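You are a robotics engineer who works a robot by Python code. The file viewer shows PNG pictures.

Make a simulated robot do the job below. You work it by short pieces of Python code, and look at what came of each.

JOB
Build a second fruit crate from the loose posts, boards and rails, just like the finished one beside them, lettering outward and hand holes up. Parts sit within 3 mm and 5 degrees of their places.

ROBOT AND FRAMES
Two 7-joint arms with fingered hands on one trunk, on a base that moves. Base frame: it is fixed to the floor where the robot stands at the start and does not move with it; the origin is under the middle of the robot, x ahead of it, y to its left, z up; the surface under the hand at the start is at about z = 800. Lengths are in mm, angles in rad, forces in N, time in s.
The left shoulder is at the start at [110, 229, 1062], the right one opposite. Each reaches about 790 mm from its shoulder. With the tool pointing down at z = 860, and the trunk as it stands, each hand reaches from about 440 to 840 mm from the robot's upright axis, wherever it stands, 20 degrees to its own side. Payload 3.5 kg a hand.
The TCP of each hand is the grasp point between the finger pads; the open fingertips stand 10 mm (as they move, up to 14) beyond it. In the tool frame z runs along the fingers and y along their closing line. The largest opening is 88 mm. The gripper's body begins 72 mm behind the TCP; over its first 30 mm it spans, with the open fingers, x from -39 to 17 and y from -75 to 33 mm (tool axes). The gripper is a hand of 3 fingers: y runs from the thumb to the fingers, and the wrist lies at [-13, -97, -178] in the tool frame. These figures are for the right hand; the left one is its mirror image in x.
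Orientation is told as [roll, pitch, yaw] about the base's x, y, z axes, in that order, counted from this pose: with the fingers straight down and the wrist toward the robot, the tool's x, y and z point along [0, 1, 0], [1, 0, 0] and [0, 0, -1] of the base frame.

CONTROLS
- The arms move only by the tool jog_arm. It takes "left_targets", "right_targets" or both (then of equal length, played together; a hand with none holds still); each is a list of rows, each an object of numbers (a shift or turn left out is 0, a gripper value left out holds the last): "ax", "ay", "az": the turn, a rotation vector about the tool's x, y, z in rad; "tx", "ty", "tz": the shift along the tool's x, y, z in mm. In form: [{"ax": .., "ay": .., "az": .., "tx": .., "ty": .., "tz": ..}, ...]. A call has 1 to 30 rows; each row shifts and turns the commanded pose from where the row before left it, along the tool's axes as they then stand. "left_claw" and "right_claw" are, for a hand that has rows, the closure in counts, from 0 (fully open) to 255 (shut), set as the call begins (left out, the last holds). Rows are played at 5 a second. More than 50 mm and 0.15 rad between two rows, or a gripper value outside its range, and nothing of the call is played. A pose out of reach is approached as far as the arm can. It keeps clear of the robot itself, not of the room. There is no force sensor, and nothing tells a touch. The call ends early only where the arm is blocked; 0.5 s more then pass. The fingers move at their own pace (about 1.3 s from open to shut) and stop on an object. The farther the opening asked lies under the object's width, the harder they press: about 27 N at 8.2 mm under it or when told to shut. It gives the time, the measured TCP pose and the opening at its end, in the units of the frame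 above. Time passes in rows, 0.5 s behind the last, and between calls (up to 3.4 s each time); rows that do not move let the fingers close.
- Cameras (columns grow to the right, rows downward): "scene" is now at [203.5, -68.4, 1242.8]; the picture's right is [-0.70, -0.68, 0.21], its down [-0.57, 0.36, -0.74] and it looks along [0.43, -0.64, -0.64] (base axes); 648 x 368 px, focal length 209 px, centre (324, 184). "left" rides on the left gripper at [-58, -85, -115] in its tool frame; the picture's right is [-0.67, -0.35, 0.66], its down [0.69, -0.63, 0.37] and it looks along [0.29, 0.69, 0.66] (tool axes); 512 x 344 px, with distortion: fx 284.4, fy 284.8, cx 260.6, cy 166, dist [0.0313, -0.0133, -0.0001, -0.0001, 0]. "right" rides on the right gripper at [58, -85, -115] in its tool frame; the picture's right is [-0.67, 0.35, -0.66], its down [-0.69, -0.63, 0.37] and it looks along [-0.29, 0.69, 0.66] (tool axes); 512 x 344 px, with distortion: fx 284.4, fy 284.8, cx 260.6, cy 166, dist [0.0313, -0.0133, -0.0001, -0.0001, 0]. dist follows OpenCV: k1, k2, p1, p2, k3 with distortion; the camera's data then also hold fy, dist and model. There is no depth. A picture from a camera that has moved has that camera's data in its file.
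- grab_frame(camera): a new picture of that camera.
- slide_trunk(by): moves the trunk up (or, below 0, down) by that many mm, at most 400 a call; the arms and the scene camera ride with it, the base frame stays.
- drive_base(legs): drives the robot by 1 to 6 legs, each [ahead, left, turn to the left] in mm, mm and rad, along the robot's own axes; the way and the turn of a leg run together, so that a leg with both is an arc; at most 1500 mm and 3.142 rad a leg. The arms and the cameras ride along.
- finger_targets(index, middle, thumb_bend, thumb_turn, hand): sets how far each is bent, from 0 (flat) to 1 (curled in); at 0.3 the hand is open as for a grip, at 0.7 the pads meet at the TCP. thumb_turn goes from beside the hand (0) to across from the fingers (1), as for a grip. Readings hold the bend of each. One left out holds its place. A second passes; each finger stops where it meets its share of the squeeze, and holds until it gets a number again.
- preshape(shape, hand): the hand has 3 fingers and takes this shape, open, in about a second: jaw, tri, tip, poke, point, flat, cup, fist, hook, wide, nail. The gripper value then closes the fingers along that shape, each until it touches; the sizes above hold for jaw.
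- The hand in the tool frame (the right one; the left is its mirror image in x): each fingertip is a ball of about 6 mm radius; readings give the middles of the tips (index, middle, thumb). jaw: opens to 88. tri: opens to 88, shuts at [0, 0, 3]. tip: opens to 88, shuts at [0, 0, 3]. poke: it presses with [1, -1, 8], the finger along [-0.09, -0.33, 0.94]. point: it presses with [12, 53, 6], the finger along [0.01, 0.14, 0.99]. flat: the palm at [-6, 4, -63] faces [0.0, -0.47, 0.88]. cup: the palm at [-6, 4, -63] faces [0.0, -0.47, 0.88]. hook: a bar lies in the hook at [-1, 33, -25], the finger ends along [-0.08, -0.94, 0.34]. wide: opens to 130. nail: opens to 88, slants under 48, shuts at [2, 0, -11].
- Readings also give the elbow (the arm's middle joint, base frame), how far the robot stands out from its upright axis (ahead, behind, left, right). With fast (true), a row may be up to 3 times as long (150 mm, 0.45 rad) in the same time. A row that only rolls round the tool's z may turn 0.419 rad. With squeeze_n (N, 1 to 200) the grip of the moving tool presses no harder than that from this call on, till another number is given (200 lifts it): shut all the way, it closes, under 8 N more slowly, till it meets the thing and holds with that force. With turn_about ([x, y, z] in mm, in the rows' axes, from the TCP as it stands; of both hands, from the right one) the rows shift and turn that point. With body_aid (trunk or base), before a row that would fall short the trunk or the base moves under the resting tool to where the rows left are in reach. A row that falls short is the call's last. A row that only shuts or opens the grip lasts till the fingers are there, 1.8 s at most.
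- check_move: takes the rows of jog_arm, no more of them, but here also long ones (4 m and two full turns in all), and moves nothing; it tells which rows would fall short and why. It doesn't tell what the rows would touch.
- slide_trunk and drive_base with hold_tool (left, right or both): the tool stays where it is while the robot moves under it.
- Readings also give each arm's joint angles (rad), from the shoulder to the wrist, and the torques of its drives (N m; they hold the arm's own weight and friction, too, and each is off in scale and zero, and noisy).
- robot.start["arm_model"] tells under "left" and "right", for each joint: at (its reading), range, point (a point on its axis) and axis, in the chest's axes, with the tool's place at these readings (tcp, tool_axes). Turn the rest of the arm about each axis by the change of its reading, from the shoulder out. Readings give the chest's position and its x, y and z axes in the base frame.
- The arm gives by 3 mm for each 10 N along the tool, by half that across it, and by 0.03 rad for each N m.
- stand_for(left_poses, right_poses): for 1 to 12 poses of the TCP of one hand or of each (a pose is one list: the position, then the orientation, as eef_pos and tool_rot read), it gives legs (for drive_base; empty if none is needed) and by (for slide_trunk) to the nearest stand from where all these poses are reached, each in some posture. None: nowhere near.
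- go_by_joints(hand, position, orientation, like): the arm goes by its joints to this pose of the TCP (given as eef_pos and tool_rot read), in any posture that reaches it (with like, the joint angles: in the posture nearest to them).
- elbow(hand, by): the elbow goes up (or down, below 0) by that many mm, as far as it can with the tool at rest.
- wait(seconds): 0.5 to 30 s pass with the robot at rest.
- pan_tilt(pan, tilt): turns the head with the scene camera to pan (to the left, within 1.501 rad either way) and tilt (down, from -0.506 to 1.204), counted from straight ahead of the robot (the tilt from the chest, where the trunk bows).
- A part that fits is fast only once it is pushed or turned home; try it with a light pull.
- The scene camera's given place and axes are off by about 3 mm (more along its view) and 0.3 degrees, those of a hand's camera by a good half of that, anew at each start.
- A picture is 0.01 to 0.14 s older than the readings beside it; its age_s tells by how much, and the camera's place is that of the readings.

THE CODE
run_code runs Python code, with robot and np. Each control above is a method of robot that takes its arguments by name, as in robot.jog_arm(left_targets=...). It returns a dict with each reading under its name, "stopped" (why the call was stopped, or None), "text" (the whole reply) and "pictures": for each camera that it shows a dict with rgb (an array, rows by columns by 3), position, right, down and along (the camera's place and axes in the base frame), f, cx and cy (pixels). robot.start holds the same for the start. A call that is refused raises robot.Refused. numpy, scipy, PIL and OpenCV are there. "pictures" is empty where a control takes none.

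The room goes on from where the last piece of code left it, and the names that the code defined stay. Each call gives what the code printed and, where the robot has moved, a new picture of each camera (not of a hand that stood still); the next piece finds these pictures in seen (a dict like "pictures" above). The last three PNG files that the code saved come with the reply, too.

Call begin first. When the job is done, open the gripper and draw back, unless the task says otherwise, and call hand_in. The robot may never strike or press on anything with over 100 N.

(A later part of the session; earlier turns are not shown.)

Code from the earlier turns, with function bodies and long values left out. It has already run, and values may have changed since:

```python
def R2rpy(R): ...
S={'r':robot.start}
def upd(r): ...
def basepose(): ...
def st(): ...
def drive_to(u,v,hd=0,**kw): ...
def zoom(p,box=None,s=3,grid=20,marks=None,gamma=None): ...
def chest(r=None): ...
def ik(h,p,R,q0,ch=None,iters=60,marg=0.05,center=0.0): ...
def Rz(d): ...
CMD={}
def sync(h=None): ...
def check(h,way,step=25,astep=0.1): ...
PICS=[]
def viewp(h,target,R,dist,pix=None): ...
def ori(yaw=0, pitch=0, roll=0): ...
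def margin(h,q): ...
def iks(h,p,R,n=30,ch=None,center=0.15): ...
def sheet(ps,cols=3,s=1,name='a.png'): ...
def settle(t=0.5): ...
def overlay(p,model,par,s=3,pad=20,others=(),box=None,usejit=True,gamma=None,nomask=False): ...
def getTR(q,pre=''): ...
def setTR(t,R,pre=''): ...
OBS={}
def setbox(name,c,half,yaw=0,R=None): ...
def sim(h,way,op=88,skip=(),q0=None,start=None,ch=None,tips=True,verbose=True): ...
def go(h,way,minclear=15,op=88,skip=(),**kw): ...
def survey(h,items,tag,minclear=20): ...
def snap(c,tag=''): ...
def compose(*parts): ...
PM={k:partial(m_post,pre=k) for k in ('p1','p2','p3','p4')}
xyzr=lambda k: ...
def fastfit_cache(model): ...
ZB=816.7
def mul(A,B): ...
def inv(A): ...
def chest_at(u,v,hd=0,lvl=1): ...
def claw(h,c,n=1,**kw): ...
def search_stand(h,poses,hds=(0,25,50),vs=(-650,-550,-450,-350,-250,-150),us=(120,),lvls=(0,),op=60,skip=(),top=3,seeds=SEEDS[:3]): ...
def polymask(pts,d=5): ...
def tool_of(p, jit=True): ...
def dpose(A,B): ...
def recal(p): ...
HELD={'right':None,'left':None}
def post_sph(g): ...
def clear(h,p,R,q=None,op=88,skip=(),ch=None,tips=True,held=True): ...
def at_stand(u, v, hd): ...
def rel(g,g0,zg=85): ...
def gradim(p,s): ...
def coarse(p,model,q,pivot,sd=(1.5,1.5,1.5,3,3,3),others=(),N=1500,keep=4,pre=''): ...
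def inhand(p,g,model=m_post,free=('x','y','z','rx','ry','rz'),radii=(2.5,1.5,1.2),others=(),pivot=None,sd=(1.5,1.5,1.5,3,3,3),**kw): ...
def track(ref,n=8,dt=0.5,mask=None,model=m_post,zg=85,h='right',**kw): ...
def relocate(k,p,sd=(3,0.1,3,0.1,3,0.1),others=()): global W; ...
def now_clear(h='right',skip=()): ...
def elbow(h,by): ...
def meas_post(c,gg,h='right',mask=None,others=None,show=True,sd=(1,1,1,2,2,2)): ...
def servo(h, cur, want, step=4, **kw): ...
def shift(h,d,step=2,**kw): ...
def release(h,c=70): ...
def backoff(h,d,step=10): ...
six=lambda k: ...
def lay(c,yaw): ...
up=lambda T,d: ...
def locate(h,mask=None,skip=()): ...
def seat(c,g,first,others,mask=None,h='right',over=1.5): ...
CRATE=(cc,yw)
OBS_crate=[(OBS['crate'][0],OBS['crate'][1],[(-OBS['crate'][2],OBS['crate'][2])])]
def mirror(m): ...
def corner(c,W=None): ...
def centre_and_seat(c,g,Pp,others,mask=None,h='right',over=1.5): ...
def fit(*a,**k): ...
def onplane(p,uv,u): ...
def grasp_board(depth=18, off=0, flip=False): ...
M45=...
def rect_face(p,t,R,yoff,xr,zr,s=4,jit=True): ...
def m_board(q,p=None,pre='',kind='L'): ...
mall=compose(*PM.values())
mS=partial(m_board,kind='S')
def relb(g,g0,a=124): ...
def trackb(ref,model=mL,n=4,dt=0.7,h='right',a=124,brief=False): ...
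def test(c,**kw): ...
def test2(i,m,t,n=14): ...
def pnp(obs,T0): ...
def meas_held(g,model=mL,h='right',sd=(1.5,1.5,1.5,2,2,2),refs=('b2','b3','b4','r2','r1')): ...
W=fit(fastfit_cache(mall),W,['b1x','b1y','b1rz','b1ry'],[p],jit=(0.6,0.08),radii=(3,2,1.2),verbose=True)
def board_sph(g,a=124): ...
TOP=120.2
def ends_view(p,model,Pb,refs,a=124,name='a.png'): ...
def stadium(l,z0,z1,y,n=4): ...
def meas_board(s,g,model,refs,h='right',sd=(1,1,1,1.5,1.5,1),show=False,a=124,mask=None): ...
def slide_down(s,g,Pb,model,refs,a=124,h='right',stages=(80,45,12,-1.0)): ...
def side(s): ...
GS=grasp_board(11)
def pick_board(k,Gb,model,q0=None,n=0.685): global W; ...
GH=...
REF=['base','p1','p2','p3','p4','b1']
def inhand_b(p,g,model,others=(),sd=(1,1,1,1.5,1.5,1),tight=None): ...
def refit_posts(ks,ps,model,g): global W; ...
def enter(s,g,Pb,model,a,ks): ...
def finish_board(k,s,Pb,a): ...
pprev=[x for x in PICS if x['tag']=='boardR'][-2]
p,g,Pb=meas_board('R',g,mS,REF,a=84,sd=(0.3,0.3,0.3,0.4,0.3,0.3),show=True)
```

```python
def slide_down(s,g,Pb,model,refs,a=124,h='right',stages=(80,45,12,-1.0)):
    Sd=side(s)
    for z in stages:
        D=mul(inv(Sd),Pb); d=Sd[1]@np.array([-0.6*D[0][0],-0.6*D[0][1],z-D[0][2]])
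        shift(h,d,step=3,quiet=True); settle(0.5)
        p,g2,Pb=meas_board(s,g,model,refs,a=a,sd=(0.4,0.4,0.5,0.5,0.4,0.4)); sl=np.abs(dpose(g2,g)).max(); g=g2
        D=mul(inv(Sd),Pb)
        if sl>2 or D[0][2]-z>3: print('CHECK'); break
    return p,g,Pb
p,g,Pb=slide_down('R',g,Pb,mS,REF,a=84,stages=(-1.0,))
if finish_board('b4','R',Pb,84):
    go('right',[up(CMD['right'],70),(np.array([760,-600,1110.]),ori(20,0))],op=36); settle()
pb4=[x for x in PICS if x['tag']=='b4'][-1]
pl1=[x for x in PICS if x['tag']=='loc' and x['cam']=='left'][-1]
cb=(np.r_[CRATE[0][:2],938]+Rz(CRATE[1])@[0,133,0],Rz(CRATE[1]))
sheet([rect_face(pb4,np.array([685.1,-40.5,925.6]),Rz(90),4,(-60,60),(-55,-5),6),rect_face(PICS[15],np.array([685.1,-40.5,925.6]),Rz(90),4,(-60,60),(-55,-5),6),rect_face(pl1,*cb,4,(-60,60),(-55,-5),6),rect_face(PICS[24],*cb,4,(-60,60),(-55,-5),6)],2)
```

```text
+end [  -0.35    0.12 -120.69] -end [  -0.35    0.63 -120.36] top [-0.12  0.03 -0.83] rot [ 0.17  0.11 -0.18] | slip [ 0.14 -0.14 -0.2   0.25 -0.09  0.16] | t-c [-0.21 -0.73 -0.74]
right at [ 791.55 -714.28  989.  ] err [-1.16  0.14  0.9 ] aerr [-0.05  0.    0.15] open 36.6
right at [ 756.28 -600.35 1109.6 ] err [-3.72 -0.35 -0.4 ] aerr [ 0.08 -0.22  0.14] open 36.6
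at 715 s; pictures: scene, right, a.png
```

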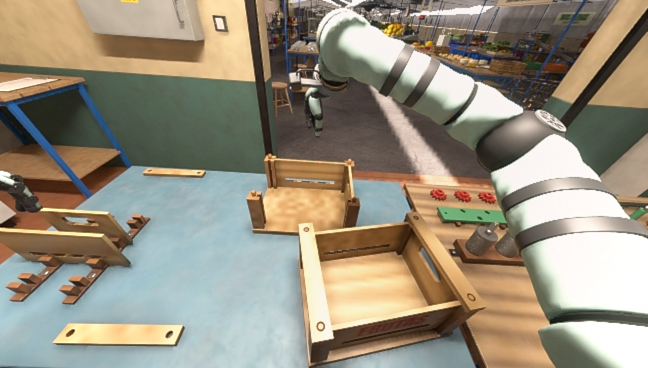

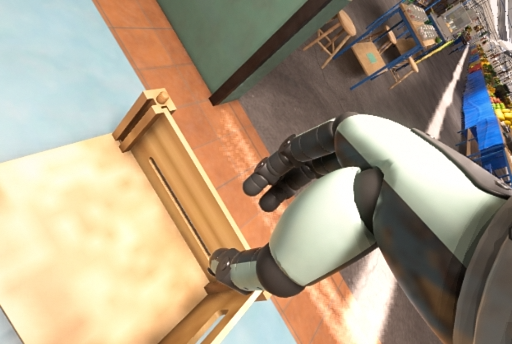

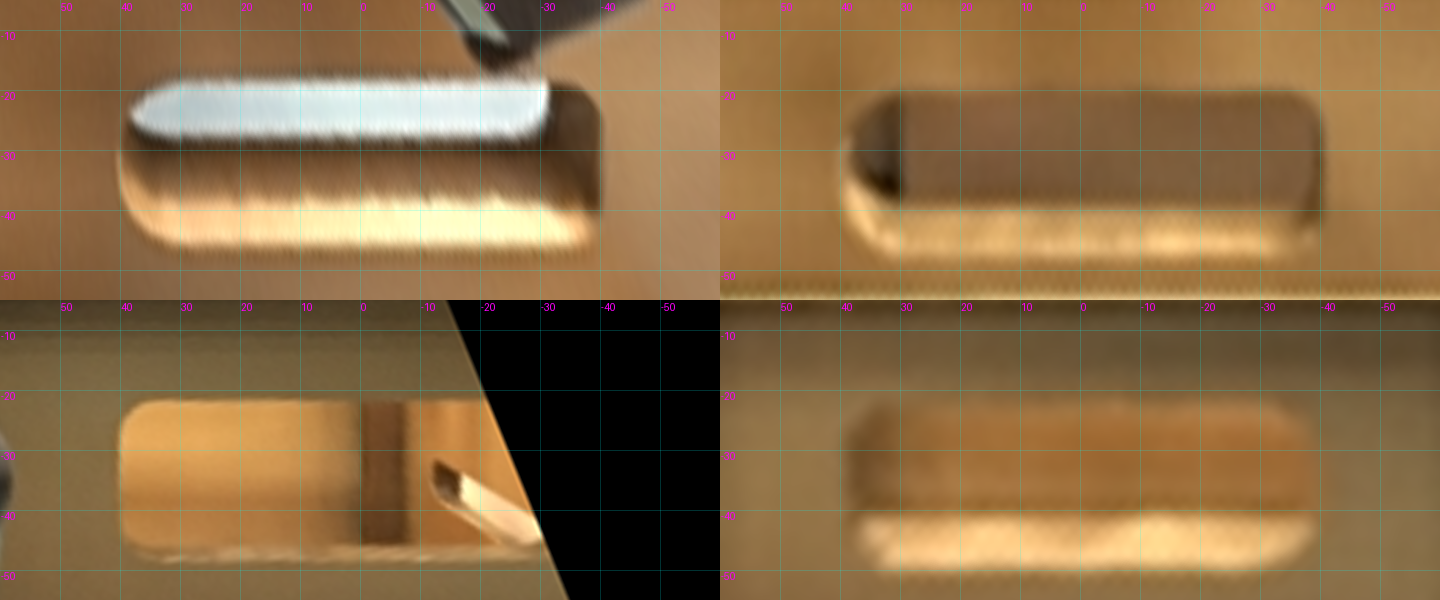

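```python
cbR=(np.r_[CRATE[0][:2],938]+Rz(CRATE[1])@[0,-133,0],Rz(CRATE[1]))
n0=len(PICS)
go('right',(np.array([600,-680,1120.]),ori(-20,0)),op=36)
survey('right',[(cbR[0]-[0,0,30],ori(-55,0),330,(170,110))],'crateR')
p1_=PICS[-1]; p1_['mask']=M45
sheet([zoom(p1_,None,1.6),rect_face(p1_,*cbR,4,(-90,90),(-120,5),4.4)],2)
st()
```

```text
right at [ 598.83 -680.18 1119.2 ] err [-1.17 -0.18 -0.8 ] aerr [ 0.12 -0.17  0.38] open 36.6
skip [ 411.56 -812.37 1039.79] right hand would fall short: row 1 (row 1: joint 1, 4, 7 at its end (1 is at the shoulder); short by 108.0 mm and 0.279 rad; the last pose is in reach with the trunk moved by -100.0 mm; with body_aid the robot looks for a place from which the rows are in reach)
right fingertips at the last pose, as now bent (base frame): [[102.0, -929.0, 1036.0], [88.0, -933.0, 1036.0], [86.0, -883.0, 1037.0]]
left [ 432.94 -253.59 1109.4 ] rpy [-0.11 -0.29 -1.98] open 65.0 q [ 1.86  1.87 -1.18  2.21  2.19 -1.39  0.91] elb [  79.34 -128.29 1221.2 ]
right [ 598.83 -680.18 1119.2 ] rpy [  0.17  -0.11 -19.62] open 36.6 q [ 2.31  1.21 -1.52  2.1   2.38 -2.21  2.72] elb [ 499.07 -949.09 1299.9 ]
base (array([ 112.71, -656.94]), np.float64(0.3155191429188092)) out [498.0, 262.0, 589.0, 464.0] trunk [-187.0, 268.0] chest [ 140.22 -646.28 1108.5 ] t 716.4
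at 716 s; pictures: scene, right, a.png
```

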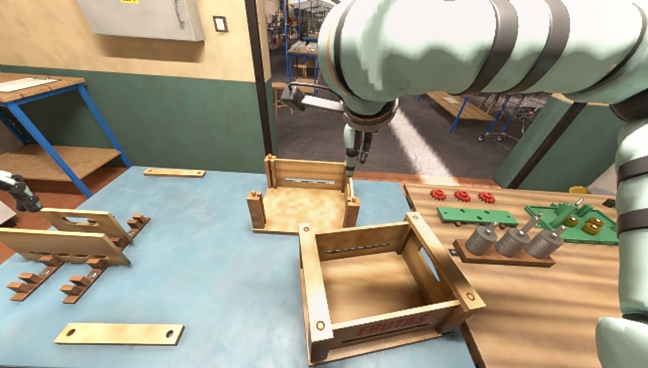

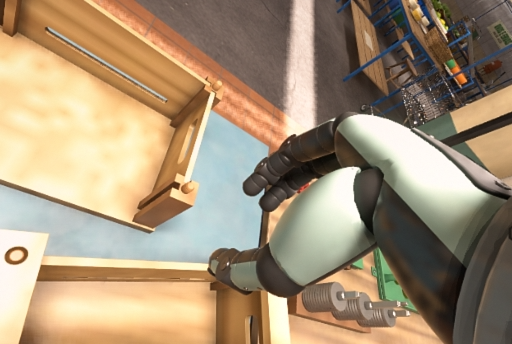

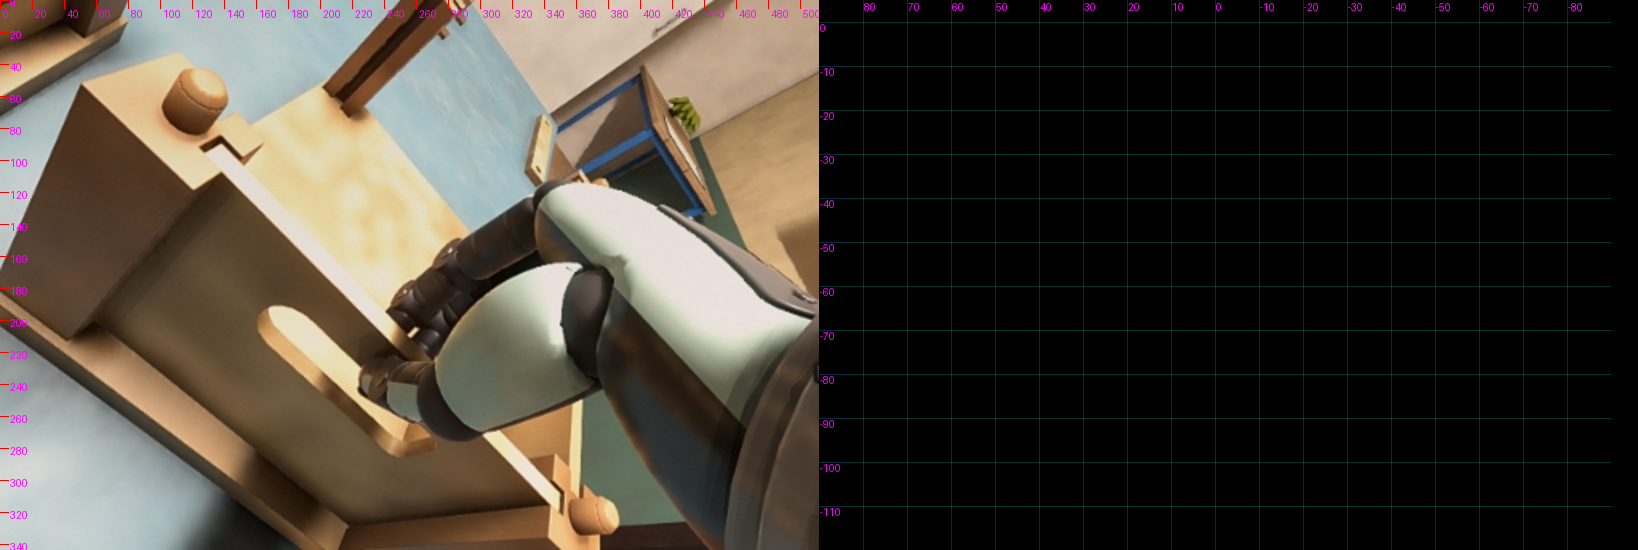

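```python
go('right',(np.array([650,-800,1120.]),ori(30,0)),op=36)
R=ori(85,-10); pv=viewp('right',cbR[0]-[0,0,40],R,380,(130,170)); print(pv); pv[2]=max(pv[2],1080)
go('right',(pv,R),op=36); settle(); p1_=snap('right','crateR'); p1_['mask']=M45
sheet([zoom(p1_,None,1.6),rect_face(p1_,cbR[0],Rz(180)@cbR[1],4,(-90,90),(-120,5),4.4)],2)
st()
```

```text
right at [ 648.17 -800.91 1119.6 ] err [-1.83 -0.91 -0.4 ] aerr [ 0.27 -0.24  0.22] open 36.6
[  599.92 -1015.14  1097.07]
Traceback (most recent call last):
  File "code120", line 4, in <module>
    go('right',(pv,R),op=36); settle(); p1_=snap('right','crateR'); p1_['mask']=M45
    ~~^^^^^^^^^^^^^^^^^^^^^^
  File "code20", line 52, in go
    if 'every row' not in t: raise RuntimeError(t[:400])
                             ^^^^^^^^^^^^^^^^^^^^^^^^^^^
RuntimeError: right hand would fall short: row 1 (row 1: joint 1, 5 at its end (1 is at the shoulder); short by 33.0 mm and 0.14 rad; another posture of the arm reaches the last pose; with body_aid the robot looks for a place from which the rows are in reach)
right fingertips at the last pose, as now bent (base frame): [[202.0, -1140.0, 1097.0], [215.0, -1146.0, 1097.0], [185.0, -1185.0, 1090.0]]
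at 719 s; pictures: scene, right
```

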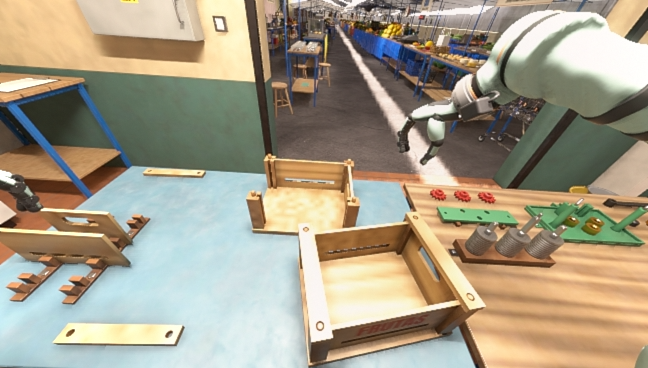

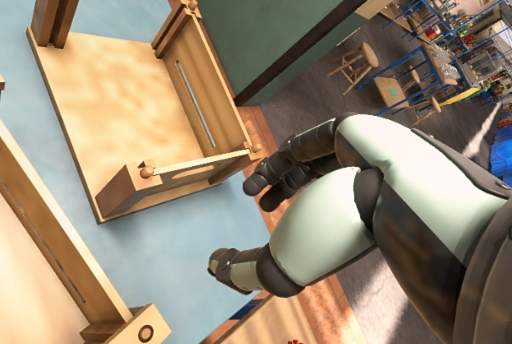

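```python
for pv,R in (((620,-990,1090),ori(75,5)),((600,-980,1090),ori(65,5)),((590,-970,1090),ori(55,5))):
    try: go('right',(np.array(pv,float),R),op=36); break
    except RuntimeError as e: print(str(e)[:100])
settle(); p1_=snap('right','crateR'); p1_['mask']=M45
sheet([zoom(p1_,None,1.6),rect_face(p1_,cbR[0],Rz(180)@cbR[1],4,(-90,90),(-120,5),4.4)],2)
```

```text
right at [ 619.14 -992.33 1090.3 ] err [-0.86 -2.33  0.3 ] aerr [0.35 0.14 0.13] open 36.6
at 721 s; pictures: scene, right, a.png
```

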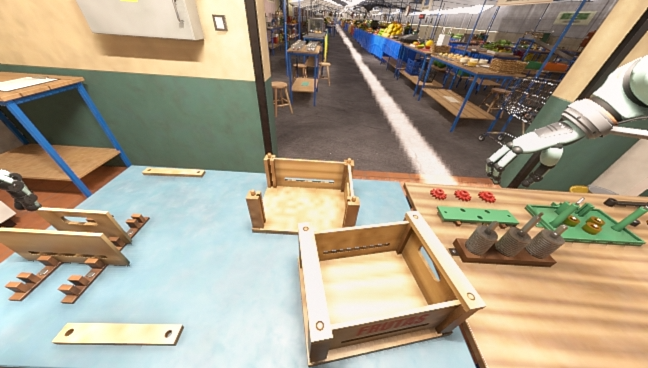

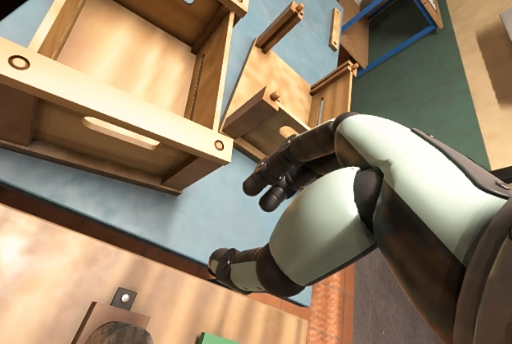

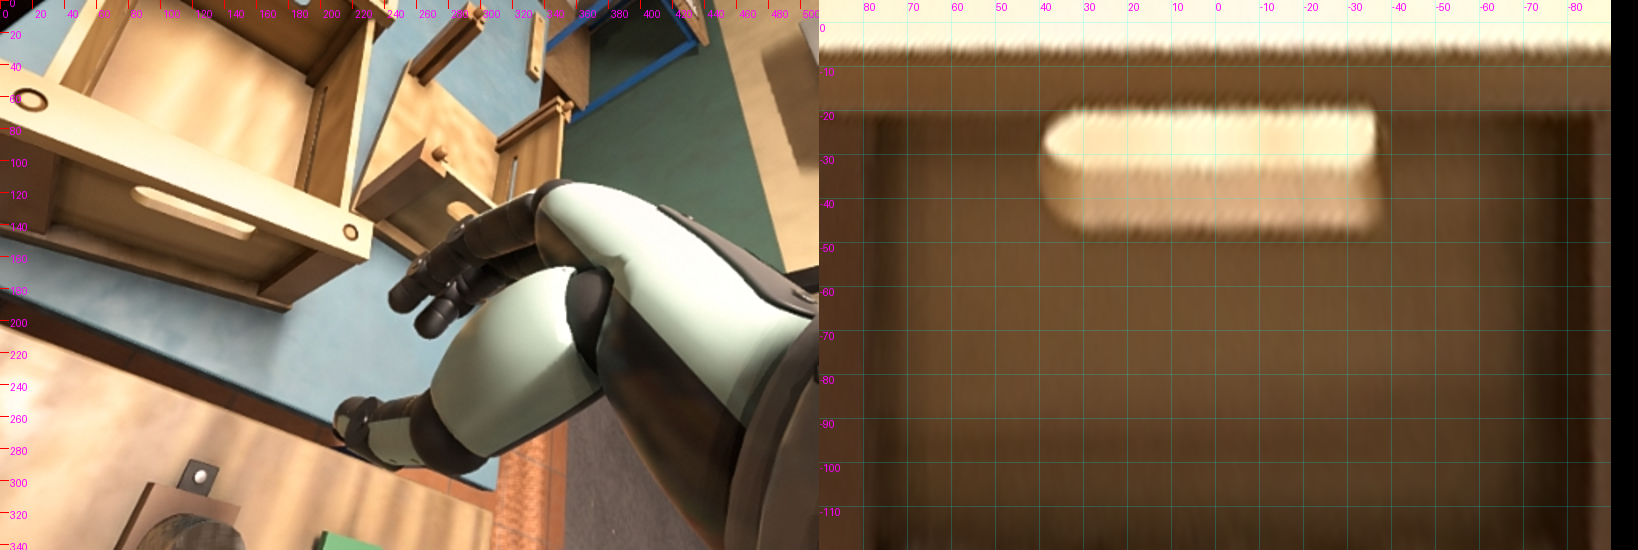

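```python
go('right',[(np.array([650,-850,1120.]),ori(40,0)),(np.array([720,-560,1120.]),ori(15,0))],op=36)
upd(robot.drive_base(legs=[[-80,0,0]])); drive_to(-10,-110,np.radians(10)); sync(); upd(robot.pan_tilt(pan=-0.1,tilt=0.5))
g,q,p=pick_board('b3',GS,mS)
shift('right',(0,0,28),step=3)
g,q,p=trackb(inv(GS),model=mS,n=4,dt=0.8,brief=True); print(S['r']['right_fingertips'],S['r']['right_bend'])
```

```text
right at [ 718.96 -560.05 1121.  ] err [-1.04 -0.05  1.  ] aerr [ 0.01 -0.06  0.21] open 36.6
right at [623.13 -37.8  972.5 ] err [ 0.1   1.03 -0.18] aerr [-0.    0.06  0.15] open 36.6
(42.2, 'mid', 'b3')
n 382 med|r| 0.13 inl 0.93 b3x=622.88(0.09) b3y=-40.65(0.39) b3rz=0.09(0.09)
right at [623.05 -40.08 919.6 ] err [ 0.17 -0.93  1.92] aerr [-0.    0.06  0.11] open 36.6
2.6 [[3.8, 7.2, 3.0], [-8.0, 6.9, 4.1], [-0.2, -10.0, 1.9]] [0.7, 0.68, 0.66, 1.0]
right at [623.91 -40.93 930.2 ] err [ 1.03 -1.78  0.52] aerr [ 0.   -0.06  0.11] open 2.6
rot x [0.38 0.39 0.39] 
rot y [-3.   -2.99 -2.98] 
rot z [-0.27 -0.27 -0.27] 
open [2.6 2.6 2.6] grip [ 1.2   0.54 -1.35]
right at [621.19 -40.26 959.2 ] err [-1.69 -1.11  1.52] aerr [-0.    0.06 -0.01] open 2.6
rot x [3.01 3.   2.96 2.98] 
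rot y [-2.46 -2.43 -2.43 -2.43] 
rot z [-1.58 -1.57 -1.57 -1.58] 
open [2.6 2.6 2.6 2.6] grip [ 1.12  0.88 -1.28]
[[3.8, 7.2, 3.0], [-8.0, 6.9, 4.1], [0.1, -9.4, 2.1]] [0.7, 0.68, 0.66, 1.0]
at 750 s; pictures: scene, right, left
```

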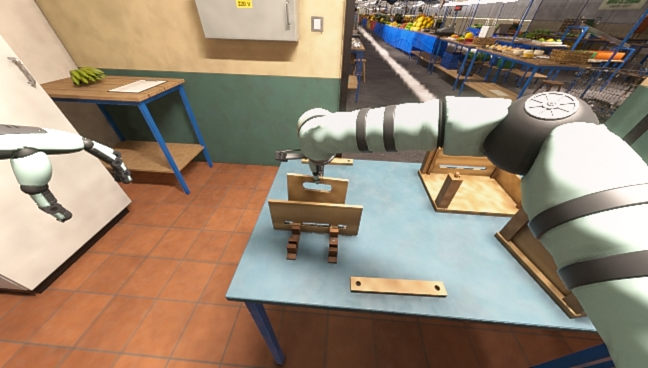

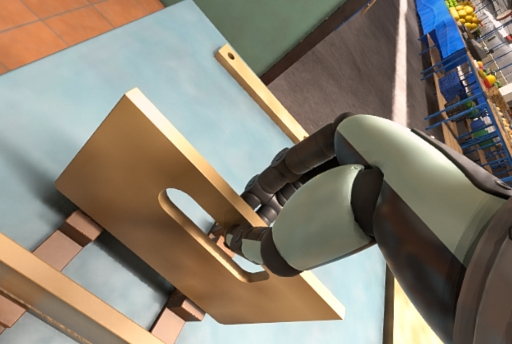

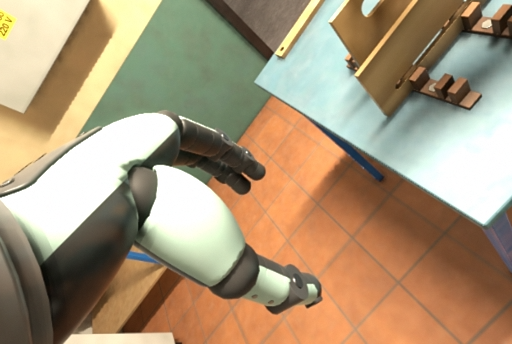

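```python
GH=g; HELD['right']=board_sph(g,84); OBS.pop('b3')
shift('right',(0,0,145),step=15)
Sd=side('L'); tg=mul(Sd,inv(GH))
drive_to(110,-530,np.radians(30)); sync(); upd(robot.pan_tilt(pan=-0.4,tilt=0.5))
way=[(tg[0]+[-40,30,175],Rz(-45)@tg[1]),up(tg,150)]
sim('right',way+[tg],op=8,skip=('held',))
go('right',way,op=8,step=15,astep=0.06,minclear=8); settle(1); print(now_clear(skip=('held',)))
REF=['base','p1','p2','p3','p4','b1','b4']
p,g,Pb=meas_board('L',GH,mS,REF,show=True,a=84,sd=(1,1,1,2,1.5,1))
```

```text
right at [ 622.6   -40.04 1103.8 ] err [-0.28 -0.89  1.12] aerr [-0.    0.06  0.11] open 2.6
sim clear (57.6, 'f1', 'p1', array([ 794., -449.,  930.])) margin 0.28 err 0.000 q [ 1.45  1.19 -1.2   1.25  2.42 -1.15 -0.56]
right at [ 793.39 -450.07 1080.7 ] err [-0.86 -1.11  1.01] aerr [-0.08  0.06  0.19] open 2.6
(137.0, 'mid', 'p3')
+end [ 1.43  2.97 31.13] -end [ 1.43  4.13 30.34] top [  0.85   1.09 150.41] rot [ 1.18 -0.27 -0.39] | slip [-0.09  0.2   0.14  1.03  0.22  0.43] | t-c [-0.95 -1.31  0.54]
at 764 s; pictures: scene, right, left, a.png
```

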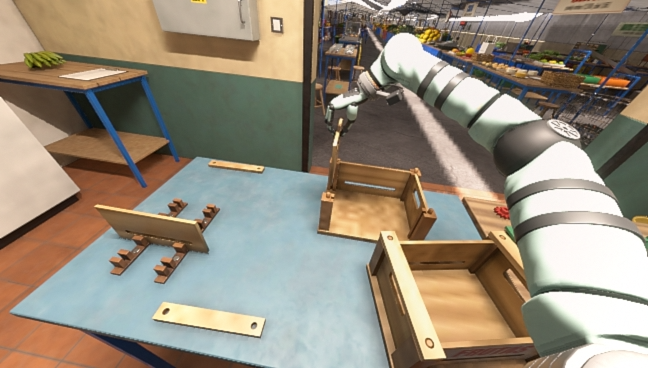

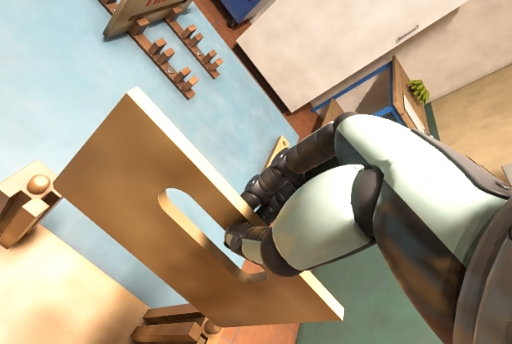

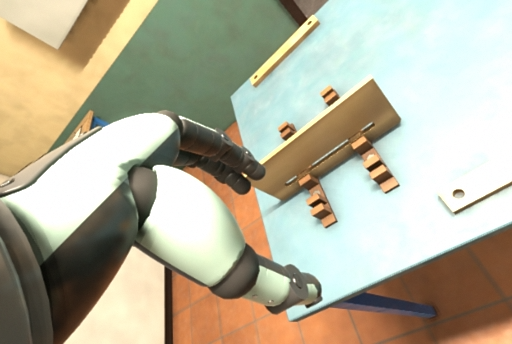

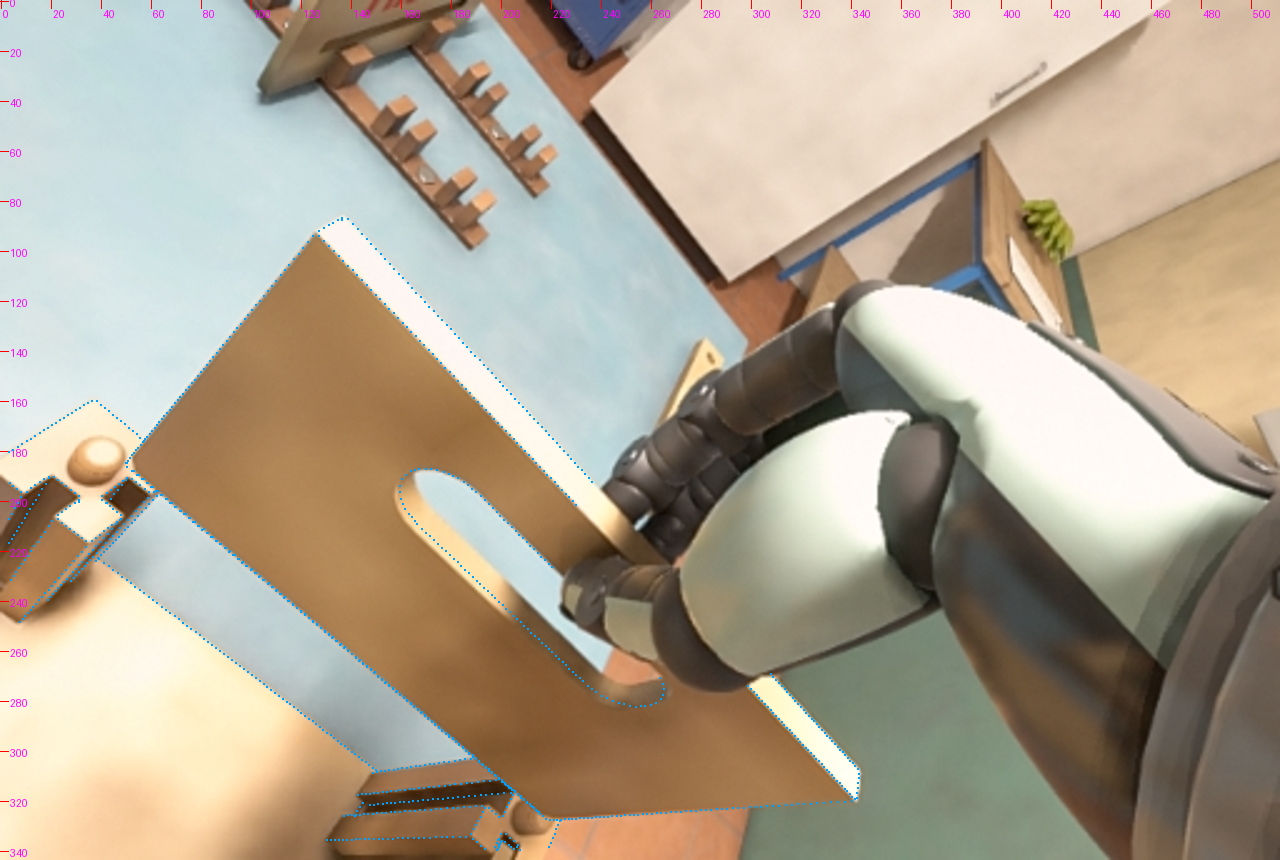

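```python
p,g,Pb=enter('L',g,Pb,mS,84,['p1','p3'])
ends_view(p,mS,Pb,REF,a=84)
```

```text
+end [ 1.32 -0.52 17.91] -end [ 1.32  0.79 17.78] top [  1.22  -0.63 137.54] rot [ 0.36 -0.05 -0.44] | slip [0.02 0.07 0.07 0.2  0.02 0.03] | t-c [-2.14 -0.78 -0.08]
n 260 med|r| 0.13 inl 0.97 p1x=701.77(0.34) p1y=-448.76(0.20) p3x=888.42(0.37) p3y=-449.55(0.22)
+end [-1.58 -0.26  3.8 ] -end [-1.58 -0.22  4.66] top [ -0.97  -0.29 123.93] rot [ 0.03  0.29 -0.01] | slip [ 0.01  0.02 -0.    0.21  0.05  0.02] | t-c [-1.15 -0.45 -0.31]
+end [0.38 1.39 4.97] -end [ 0.39 -0.28  4.64] top [  0.16   0.39 124.5 ] rot [ 0.08 -0.11  0.57] | slip [-0.   -0.04 -0.03 -0.11 -0.14 -0.01] | t-c [-1.34 -0.83 -0.02]
+end [ 0.31 -1.19  4.29] -end [ 0.32 -0.2   4.69] top [  0.61  -0.54 124.19] rot [-0.07  0.14 -0.34] | slip [ 0.    0.05  0.04  0.21 -0.01 -0.01] | t-c [-1.94 -0.29  0.  ]
+end [0.14 0.04 4.57] -end [ 0.14 -0.5   4.4 ] top [  0.03  -0.13 124.19] rot [-0.05 -0.05  0.18] | slip [-0.01 -0.01 -0.01  0.    0.09  0.01] | t-c [-1.97 -0.15 -0.02]
+end [ 0.2   0.25 -8.39] -end [ 0.2  -0.5  -8.74] top [ -0.05  -0.02 111.13] rot [-0.05 -0.12  0.25] | slip [-0.03 -0.05 -0.04 -0.06  0.06 -0.01] | t-c [-2.01 -0.08  0.38]
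at 776 s; pictures: scene, right, a.png
```

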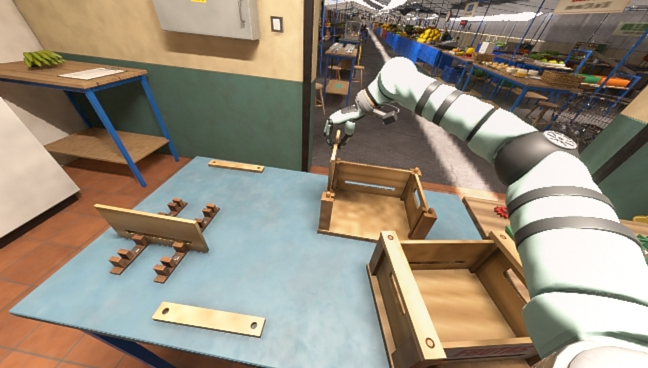

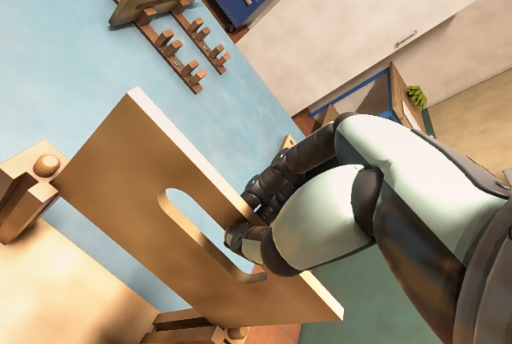

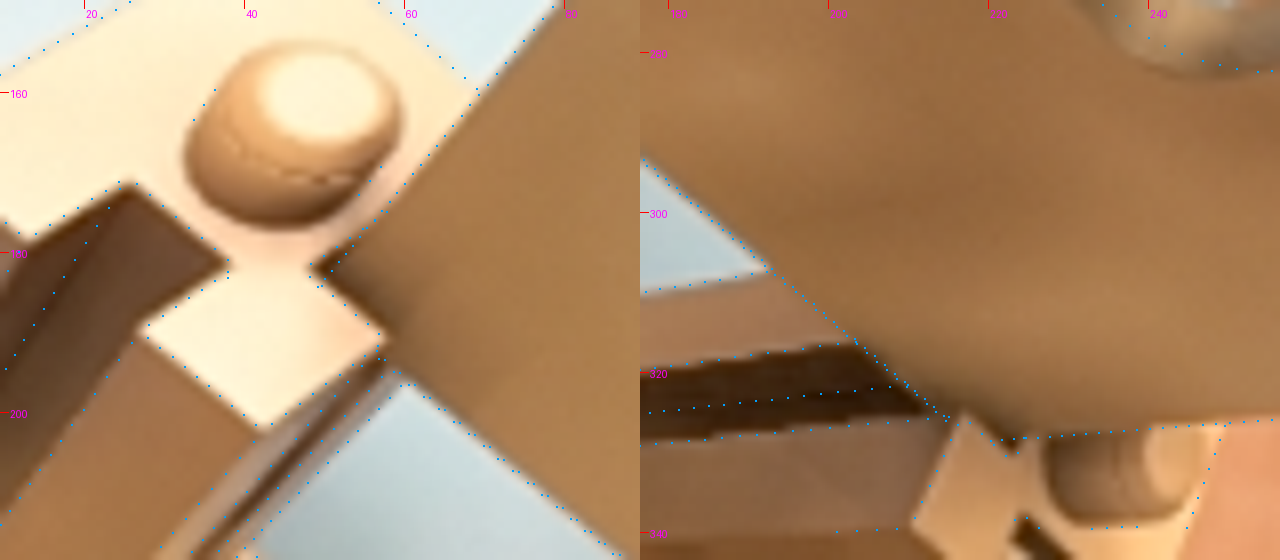

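```python
p,g,Pb=slide_down('L',g,Pb,mS,REF,a=84)
if finish_board('b3','L',Pb,84):
    go('right',up(CMD['right'],130),op=36); settle()
GF=grasp_board(18,flip=True); a=mul(getTR(W,'b2'),GF); print(a[0],np.degrees(R2rpy(a[1])))
SE=[np.array(s) for s in ([1.45,0.9,-1.1,1.3,2.2,-1.8,-0.5],[1.2,1.0,-0.5,1.3,2.3,-1.8,-1.0],[1.8,0.6,-1.5,1.3,2.4,-1.5,-1.0])]
search_stand('right',[a,up(a,170)],hds=(35,50,65),us=(110,),vs=(-480,-400,-320),lvls=(1,),skip=('b2',),op=36,seeds=SE,top=6)
f=mul((side('N')[0],Rz(180)@side('N')[1]),GF); print(f[0],np.degrees(R2rpy(f[1])))
search_stand('right',[f,up(f,150)],hds=(0,20),us=(110,),vs=(-500,-400,-300),lvls=(1,),op=36)
```

```text
+end [ -0.42   0.03 -40.15] -end [ -0.42  -0.55 -40.31] top [-0.54 -0.38 79.47] rot [ 0.06 -0.06  0.2 ] | slip [ 0.03 -0.02 -0.03  0.16 -0.05  0.02] | t-c [-1.46  0.32 -0.18]
+end [  0.24   0.14 -75.24] -end [  0.24  -0.23 -75.23] top [ 0.25 -0.28 44.47] rot [0.11 0.   0.13] | slip [ 0.03 -0.05 -0.05  0.05 -0.05  0.06] | t-c [-1.89  0.5  -0.76]
+end [  -0.17    0.7  -106.82] -end [  -0.17    0.43 -106.94] top [-0.25 -0.03 12.82] rot [ 0.29 -0.04  0.09] | slip [ 0.02 -0.15 -0.08  0.19  0.01  0.02] | t-c [-1.53  0.58 -0.01]
+end [   0.62    0.5  -120.66] -end [   0.62    0.62 -120.49] top [ 0.74  0.01 -0.88] rot [ 0.26  0.06 -0.04] | slip [-0.03  0.01 -0.31 -0.02 -0.1   0.13] | t-c [-2.39  0.57 -0.2 ]
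right at [ 794.41 -448.82  988.7 ] err [-1.44  0.48 -0.01] aerr [-0.05 -0.28  0.24] open 35.0
right at [ 793.26 -447.23 1119.  ] err [-2.59  2.07  0.29] aerr [ 0.   -0.22  0.07] open 35.0
[561.12 -41.98 910.61] [   0.    0. -180.]
[ 701.57 -580.46  921.4 ] [ 0.    0.   -0.09]
   hd 0 u 110 v -500 l 1 m0.78 (49.5, 't2', 'crate') [ 1.52  0.83 -1.17  1.73  1.4  -1.65  1.77]
   hd 0 u 110 v -300 l 1 m0.71 (49.5, 't2', 'crate') [ 1.26  1.32 -1.02  1.81  1.44 -1.3   1.26]
   hd 0 u 110 v -400 l 1 m0.69 (49.5, 't2', 'crate') [ 1.39  1.09 -1.1   1.83  1.39 -1.5   1.56]
at 793 s; pictures: scene, right
```

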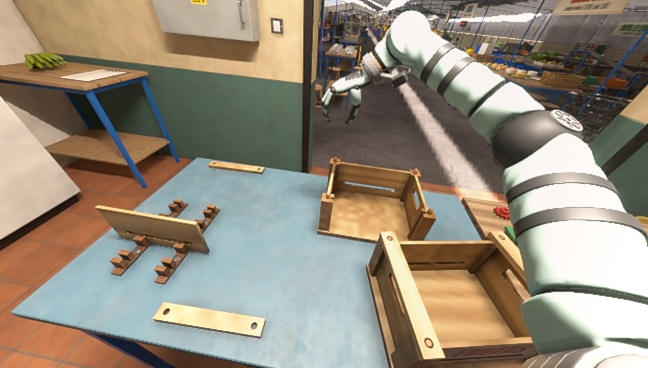

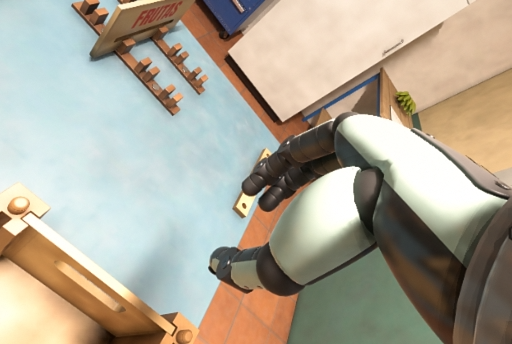

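```python
for u,v,hd in ((110,-400,50),(110,-330,65),(110,-400,80),(110,-250,50)):
    ch=chest_at(u,v,hd,1); print(u,v,hd)
    o=iks('right',*a,n=14,ch=ch)
    for q in o[:4]:
        q2,e=ik('right',*up(a,170),q,ch,center=0.1)
        print('  ',q,'m%.2f'%margin('right',q).min(),clear('right',*a,q,36,('b2',),ch),'| up m%.2f e%.3f'%(margin('right',q2).min(),e))
```

```text
110 -400 50
   [ 1.7   0.74 -1.5   0.97 -1.33  1.84  0.8 ] m0.94 (101.1, 'mid', 'table') | up m0.61 e0.000
   [ 2.   -0.12  2.23  0.97 -0.48 -2.55 -1.62] m0.28 (101.1, 'mid', 'table') | up m0.05 e0.017
   [ 2.03 -0.1   2.3   0.97  0.6   2.48 -0.47] m0.26 (101.1, 'mid', 'table') | up m0.05 e0.017
   [ 1.44  0.63 -0.85  0.97  2.66 -2.21 -0.82] m0.21 (101.1, 'mid', 'table') | up m0.05 e0.193
110 -330 65
   [ 1.23  1.43 -1.07  1.67 -1.4   1.71  1.06] m0.85 (101.1, 'mid', 'table') | up m0.77 e0.000
   [ 2.15  0.1   2.38  1.66  0.47  2.24 -0.82] m0.19 (101.1, 'mid', 'table') | up m0.16 e0.000
110 -400 80
   [ 0.88  1.62 -0.79  1.61 -1.34  1.69  1.03] m0.90 (101.1, 'mid', 'table') | up m0.72 e0.000
   [ 1.11  1.67 -1.09  1.62 -1.23  1.61  1.  ] m0.89 (101.1, 'mid', 'table') | up m0.73 e0.000
   [ 2.    0.29  2.21  1.62 -0.87 -2.41 -2.24] m0.36 (101.1, 'mid', 'table') | up m0.33 e0.000
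   [ 2.08  0.37  2.32  1.62  0.47  2.21 -0.76] m0.25 (101.1, 'mid', 'table') | up m0.28 e0.000
110 -250 50
   [ 2.15 -0.19  2.3   1.68 -0.83 -2.47 -2.29] m0.21 (101.1, 'mid', 'table') | up m0.10 e0.000
   [ 1.26  1.2  -0.99  1.68  2.75 -1.87 -0.93] m0.11 (101.1, 'mid', 'table') | up m0.05 e0.546
   [ 2.24 -0.1   2.46  1.68  0.45  2.24 -0.88] m0.11 (101.1, 'mid', 'table') | up m0.05 e0.000
at 793 s; pictures: none, as the robot has not moved
```

```python
ch1=chest_at(110,-370,58,1)
qf,e=ik('right',*up(a,150),[1.3,1.2,-1.1,1.4,-1.4,1.7,1.0],ch1,center=0.1); print(qf,e)
mid=(np.array([560,-230,1090.]),ori(100,0))
r_=sim('right',[a,up(a,170),mid],op=10,q0=qf,start=up(a,150),ch=ch1,skip=('b2',))
for u,v,hd in ((110,-130,0),(110,-130,-15),(110,-200,-15),(110,-200,0),(110,-250,-25)):
    ch2=chest_at(u,v,hd,1); M=mul(ch2,inv(ch1)); s2=mul(M,mid); print(u,v,hd,s2[0],np.degrees(R2rpy(s2[1]))[2],end=' ')
    sim('right',[up(f,170),f],op=10,q0=r_[3],start=s2,ch=ch2)
```

```text
[ 1.84  1.16 -1.39  1.29 -1.37  2.06  0.93] 1.4745250940435365e-15
sim clear (101.1, 'mid', 'table', array([561., -42., 911.])) margin 0.22 err 0.000 q [ 1.75  2.19 -1.18  2.29 -1.27  1.26  2.58]
110 -130 0 [ 467.19 -437.43 1090.  ] 42.000000000000014 sim clear (36.3, 'elbow', 'crate', array([ 702., -580.,  921.])) margin 0.05 err 0.000 q [ 0.73  1.23 -0.22  1.48 -2.41  1.43  2.95]
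110 -130 -15 [ 375.45 -519.41 1090.  ] 27.000000000000007 sim clear (52.0, 't2', 'crate', array([ 702., -580.,  921.])) margin 0.05 err 0.000 q [ 1.25  0.97 -0.74  1.21 -2.32  1.31  2.95]
110 -200 -15 [ 375.45 -589.41 1090.  ] 27.000000000000007 sim clear (11.5, 'elbow', 'crate', array([ 702., -580.,  921.])) margin 0.05 err 0.003 q [ 1.14  0.76 -0.47  1.37 -2.74  1.59  2.95]
110 -200 0 [ 467.19 -507.43 1090.  ] 42.000000000000014 sim clear (-10.3, 'elbow', 'crate', array([ 702., -580.,  921.])) margin 0.05 err 0.007 q [ 0.74  1.02 -0.1   1.65 -2.77  1.7   2.95]
110 -250 -25 [ 303.8  -679.58 1090.  ] 17.000000000000004 sim clear (19.3, 'elbow', 'crate', array([ 702., -580.,  921.])) margin 0.05 err 0.014 q [ 1.33  0.44 -0.58  1.18 -2.81  1.56  2.95]
at 793 s; pictures: none, as the robot has not moved
```

```python
go('right',(np.array([700,-420,1090.]),ori(90,0)),op=36)
upd(robot.slide_trunk(by=130)); sync(); st()
c0,R_=chest(); b,h0=basepose(); CH2=mul(inv((np.r_[b,0],Rz(np.degrees(h0)))),(c0,R_)); print(CH2)
_ca=chest_at
def chest_at(u,v,hd=0,lvl=1): return mul((np.array([u,v,0.]),Rz(hd)),CH2) if lvl==2 else _ca(u,v,hd,lvl)
o=search_stand('right',[a,up(a,50)],hds=(35,50,65),us=(110,),vs=(-400,-320,-240),lvls=(2,),skip=('b2',),op=36,seeds=SE,top=6)
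```

```text
right at [ 697.83 -419.06 1089.5 ] err [-2.17  0.94 -0.5 ] aerr [ 0.11 -0.17 -0.07] open 35.0
left [ 341.8   -68.35 1238.5 ] rpy [ 0.11 -0.4  10.23] open 65.0 q [ 1.37  1.66 -0.81  2.07  2.13 -1.48  0.92] elb [ -27.36  -20.25 1332.3 ]
right [ 696.55 -416.01 1219.4 ] rpy [-0.17 -0.06 89.93] open 35.0 q [ 1.49  1.06 -0.9   1.33  2.33 -1.61  0.07] elb [ 568.89 -748.12 1294.1 ]
base (array([ 113.15, -530.27]), np.float64(0.5295191429188092)) out [604.0, 256.0, 582.0, 487.0] trunk [-313.0, 142.0] chest [ 103.5  -534.72 1236.5 ] t 796.8
(array([ -10.57,    1.03, 1236.5 ]), array([[ 1.  ,  0.  ,  0.06],
       [-0.  ,  1.  ,  0.  ],
       [-0.06, -0.  ,  1.  ]]))
   hd 65 u 110 v -400 l 2 m0.40 (123.1, 't1', 'table') [ 0.95  0.67 -0.61  0.87  2.31 -2.08 -1.09]
   hd 50 u 110 v -320 l 2 m0.36 (123.1, 't1', 'table') [ 1.04  0.54 -0.76  0.9   2.35 -2.11 -1.11]
   hd 65 u 110 v -320 l 2 m0.33 (123.1, 't1', 'table') [ 0.75  0.96 -0.69  1.32  2.42 -1.9  -1.07]
   hd 65 u 110 v -240 l 2 m0.31 (123.1, 't1', 'table') [ 0.53  1.18 -0.63  1.61  2.44 -1.77 -1.12]
   hd 35 u 110 v -240 l 2 m0.31 (123.1, 't1', 'table') [ 1.12  0.4  -0.88  0.88  2.4  -2.16 -1.17]
   hd 50 u 110 v -240 l 2 m0.31 (123.1, 't1', 'table') [ 0.89  0.84 -0.86  1.33  2.44 -1.95 -1.1 ]
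at 797 s; pictures: scene, right, left
```

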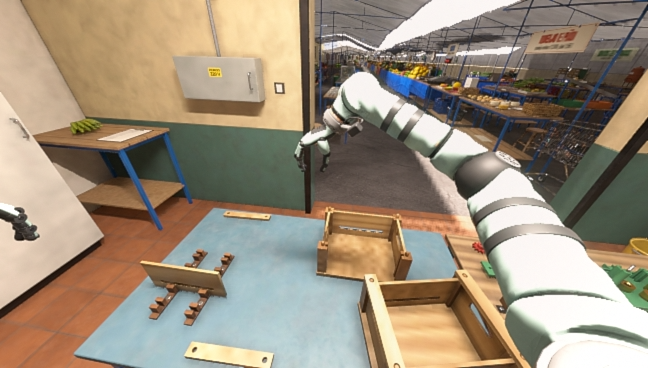

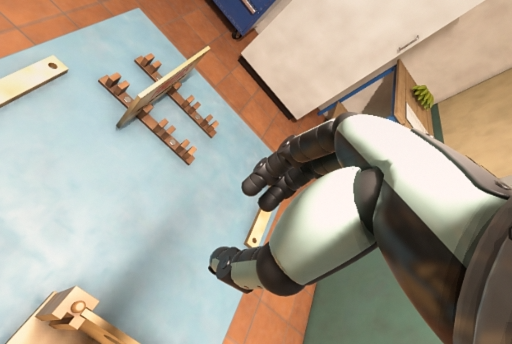

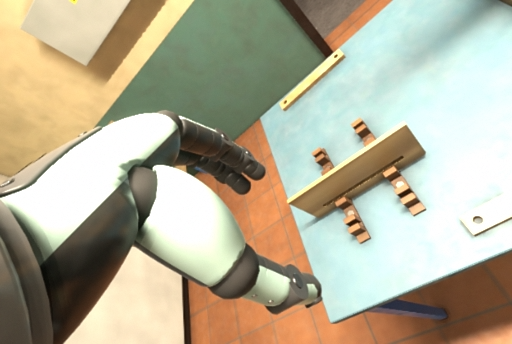

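```python
elbow('left',-80)
drive_to(105,-350,np.radians(60)); sync(); upd(robot.pan_tilt(pan=-0.5,tilt=0.7)); st()
way=[(np.array([580,-110,1060.]),ori(125,0)),(a[0]+[0,-10,85],ori(160,0)),up(a,50)]
sim('right',way+[a],op=36,skip=('b2',)); print(check('right',way+[a])[:300])
```

```text
elbow [  14.49    0.21 1256.7 ] [ 1.01  1.41 -0.24  2.05  2.17 -1.91  1.13]
left [  74.91  161.47 1238.1 ] rpy [ 0.11 -0.34 39.96] open 65.0 q [ 1.01  1.41 -0.24  2.04  2.17 -1.91  1.13] elb [-243.37   61.68 1259.3 ]
right [ 555.85   37.59 1221.4 ] rpy [ -0.23   0.   120.01] open 35.0 q [ 1.5   1.05 -0.88  1.33  2.33 -1.64  0.09] elb [ 608.   -308.39 1286.6 ]
base (array([ 103.63, -348.94]), np.float64(1.0455191429188093)) out [603.0, 264.0, 581.0, 487.0] trunk [-305.0, 149.0] chest [ 101.51 -358.75 1229.3 ] t 802.6
sim clear (101.1, 'mid', 'table', array([561., -42., 911.])) margin 0.30 err 0.000 q [ 0.99  0.79 -0.87  1.06  2.46 -1.93 -1.14]
every row is in reach
right fingertips at the last pose, as now bent (base frame): [[487.0, -238.0, 906.0], [492.0, -224.0, 906.0], [533.0, -250.0, 908.0]]
at 803 s; pictures: scene, right, left
```

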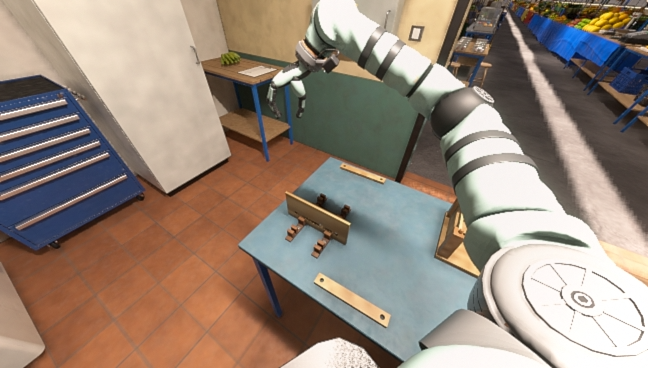

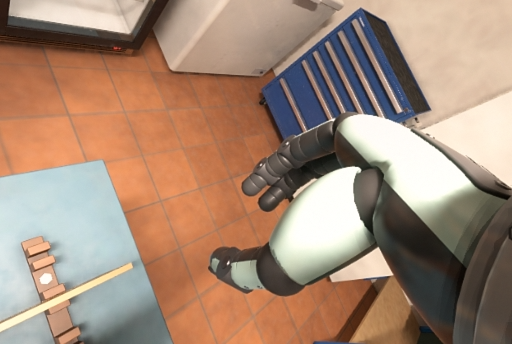

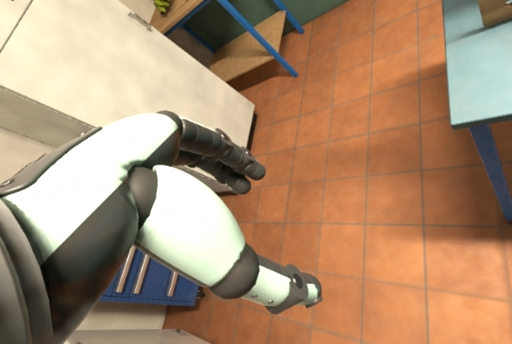

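```python
def side(s):
    a,b={'F':('p2','p3'),'N':('p1','p4'),'L':('p3','p1'),'R':('p2','p4')}[s]
    ta=getTR(W,a)[0]; tb=getTR(W,b)[0]; d=tb-ta; y=np.degrees(np.arctan2(d[1],d[0]))
    return np.r_[(ta+tb)[:2]/2,ZB+W['bh']],Rz(y)
go('right',way,op=36,skip=('b2',),step=20,astep=0.1); settle(); st()
p=snap('right','b2'); p['mask']=M45
W=fit(fastfit_cache(mall),W,['b2x','b2y','b2rz'],[p],jit=(0.6,0.08),radii=(3,2,1.2),verbose=True,prior=dict(b2x=0.5,b2y=0.5)); print(dpose(tool_of(p),CMD['right'])); recal(p)
overlay(p,mall,W,s=2,box=(0,0,512,344)).save('a.png')
```

```text
right at [563.56 -42.78 960.3 ] err [ 2.44 -0.8  -0.31] aerr [ 0.23  0.06 -0.58] open 35.0
left [  76.27  162.1  1239.4 ] rpy [ 0.11 -0.34 39.96] open 65.0 q [ 0.98  1.4  -0.24  2.05  2.15 -1.9   1.12] elb [-243.38   55.57 1260.5 ]
right [563.53 -42.69 960.4 ] rpy [ -0.23  -0.06 179.42] open 35.0 q [ 1.03  0.86 -0.86  1.15  2.53 -1.97 -1.03] elb [ 596.67 -312.64 1154.3 ]
base (array([ 103.63, -348.94]), np.float64(1.0455191429188093)) out [615.0, 264.0, 581.0, 479.0] trunk [-313.0, 142.0] chest [ 100.83 -360.62 1237.9 ] t 808.2
n 492 med|r| 0.09 inl 0.99 b2x=561.05(0.24) b2y=-40.38(0.22) b2rz=-0.14(0.06)
[ 2.66 -0.55 -0.09  0.25  0.08 -0.59]
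at 808 s; pictures: scene, right, a.png
```

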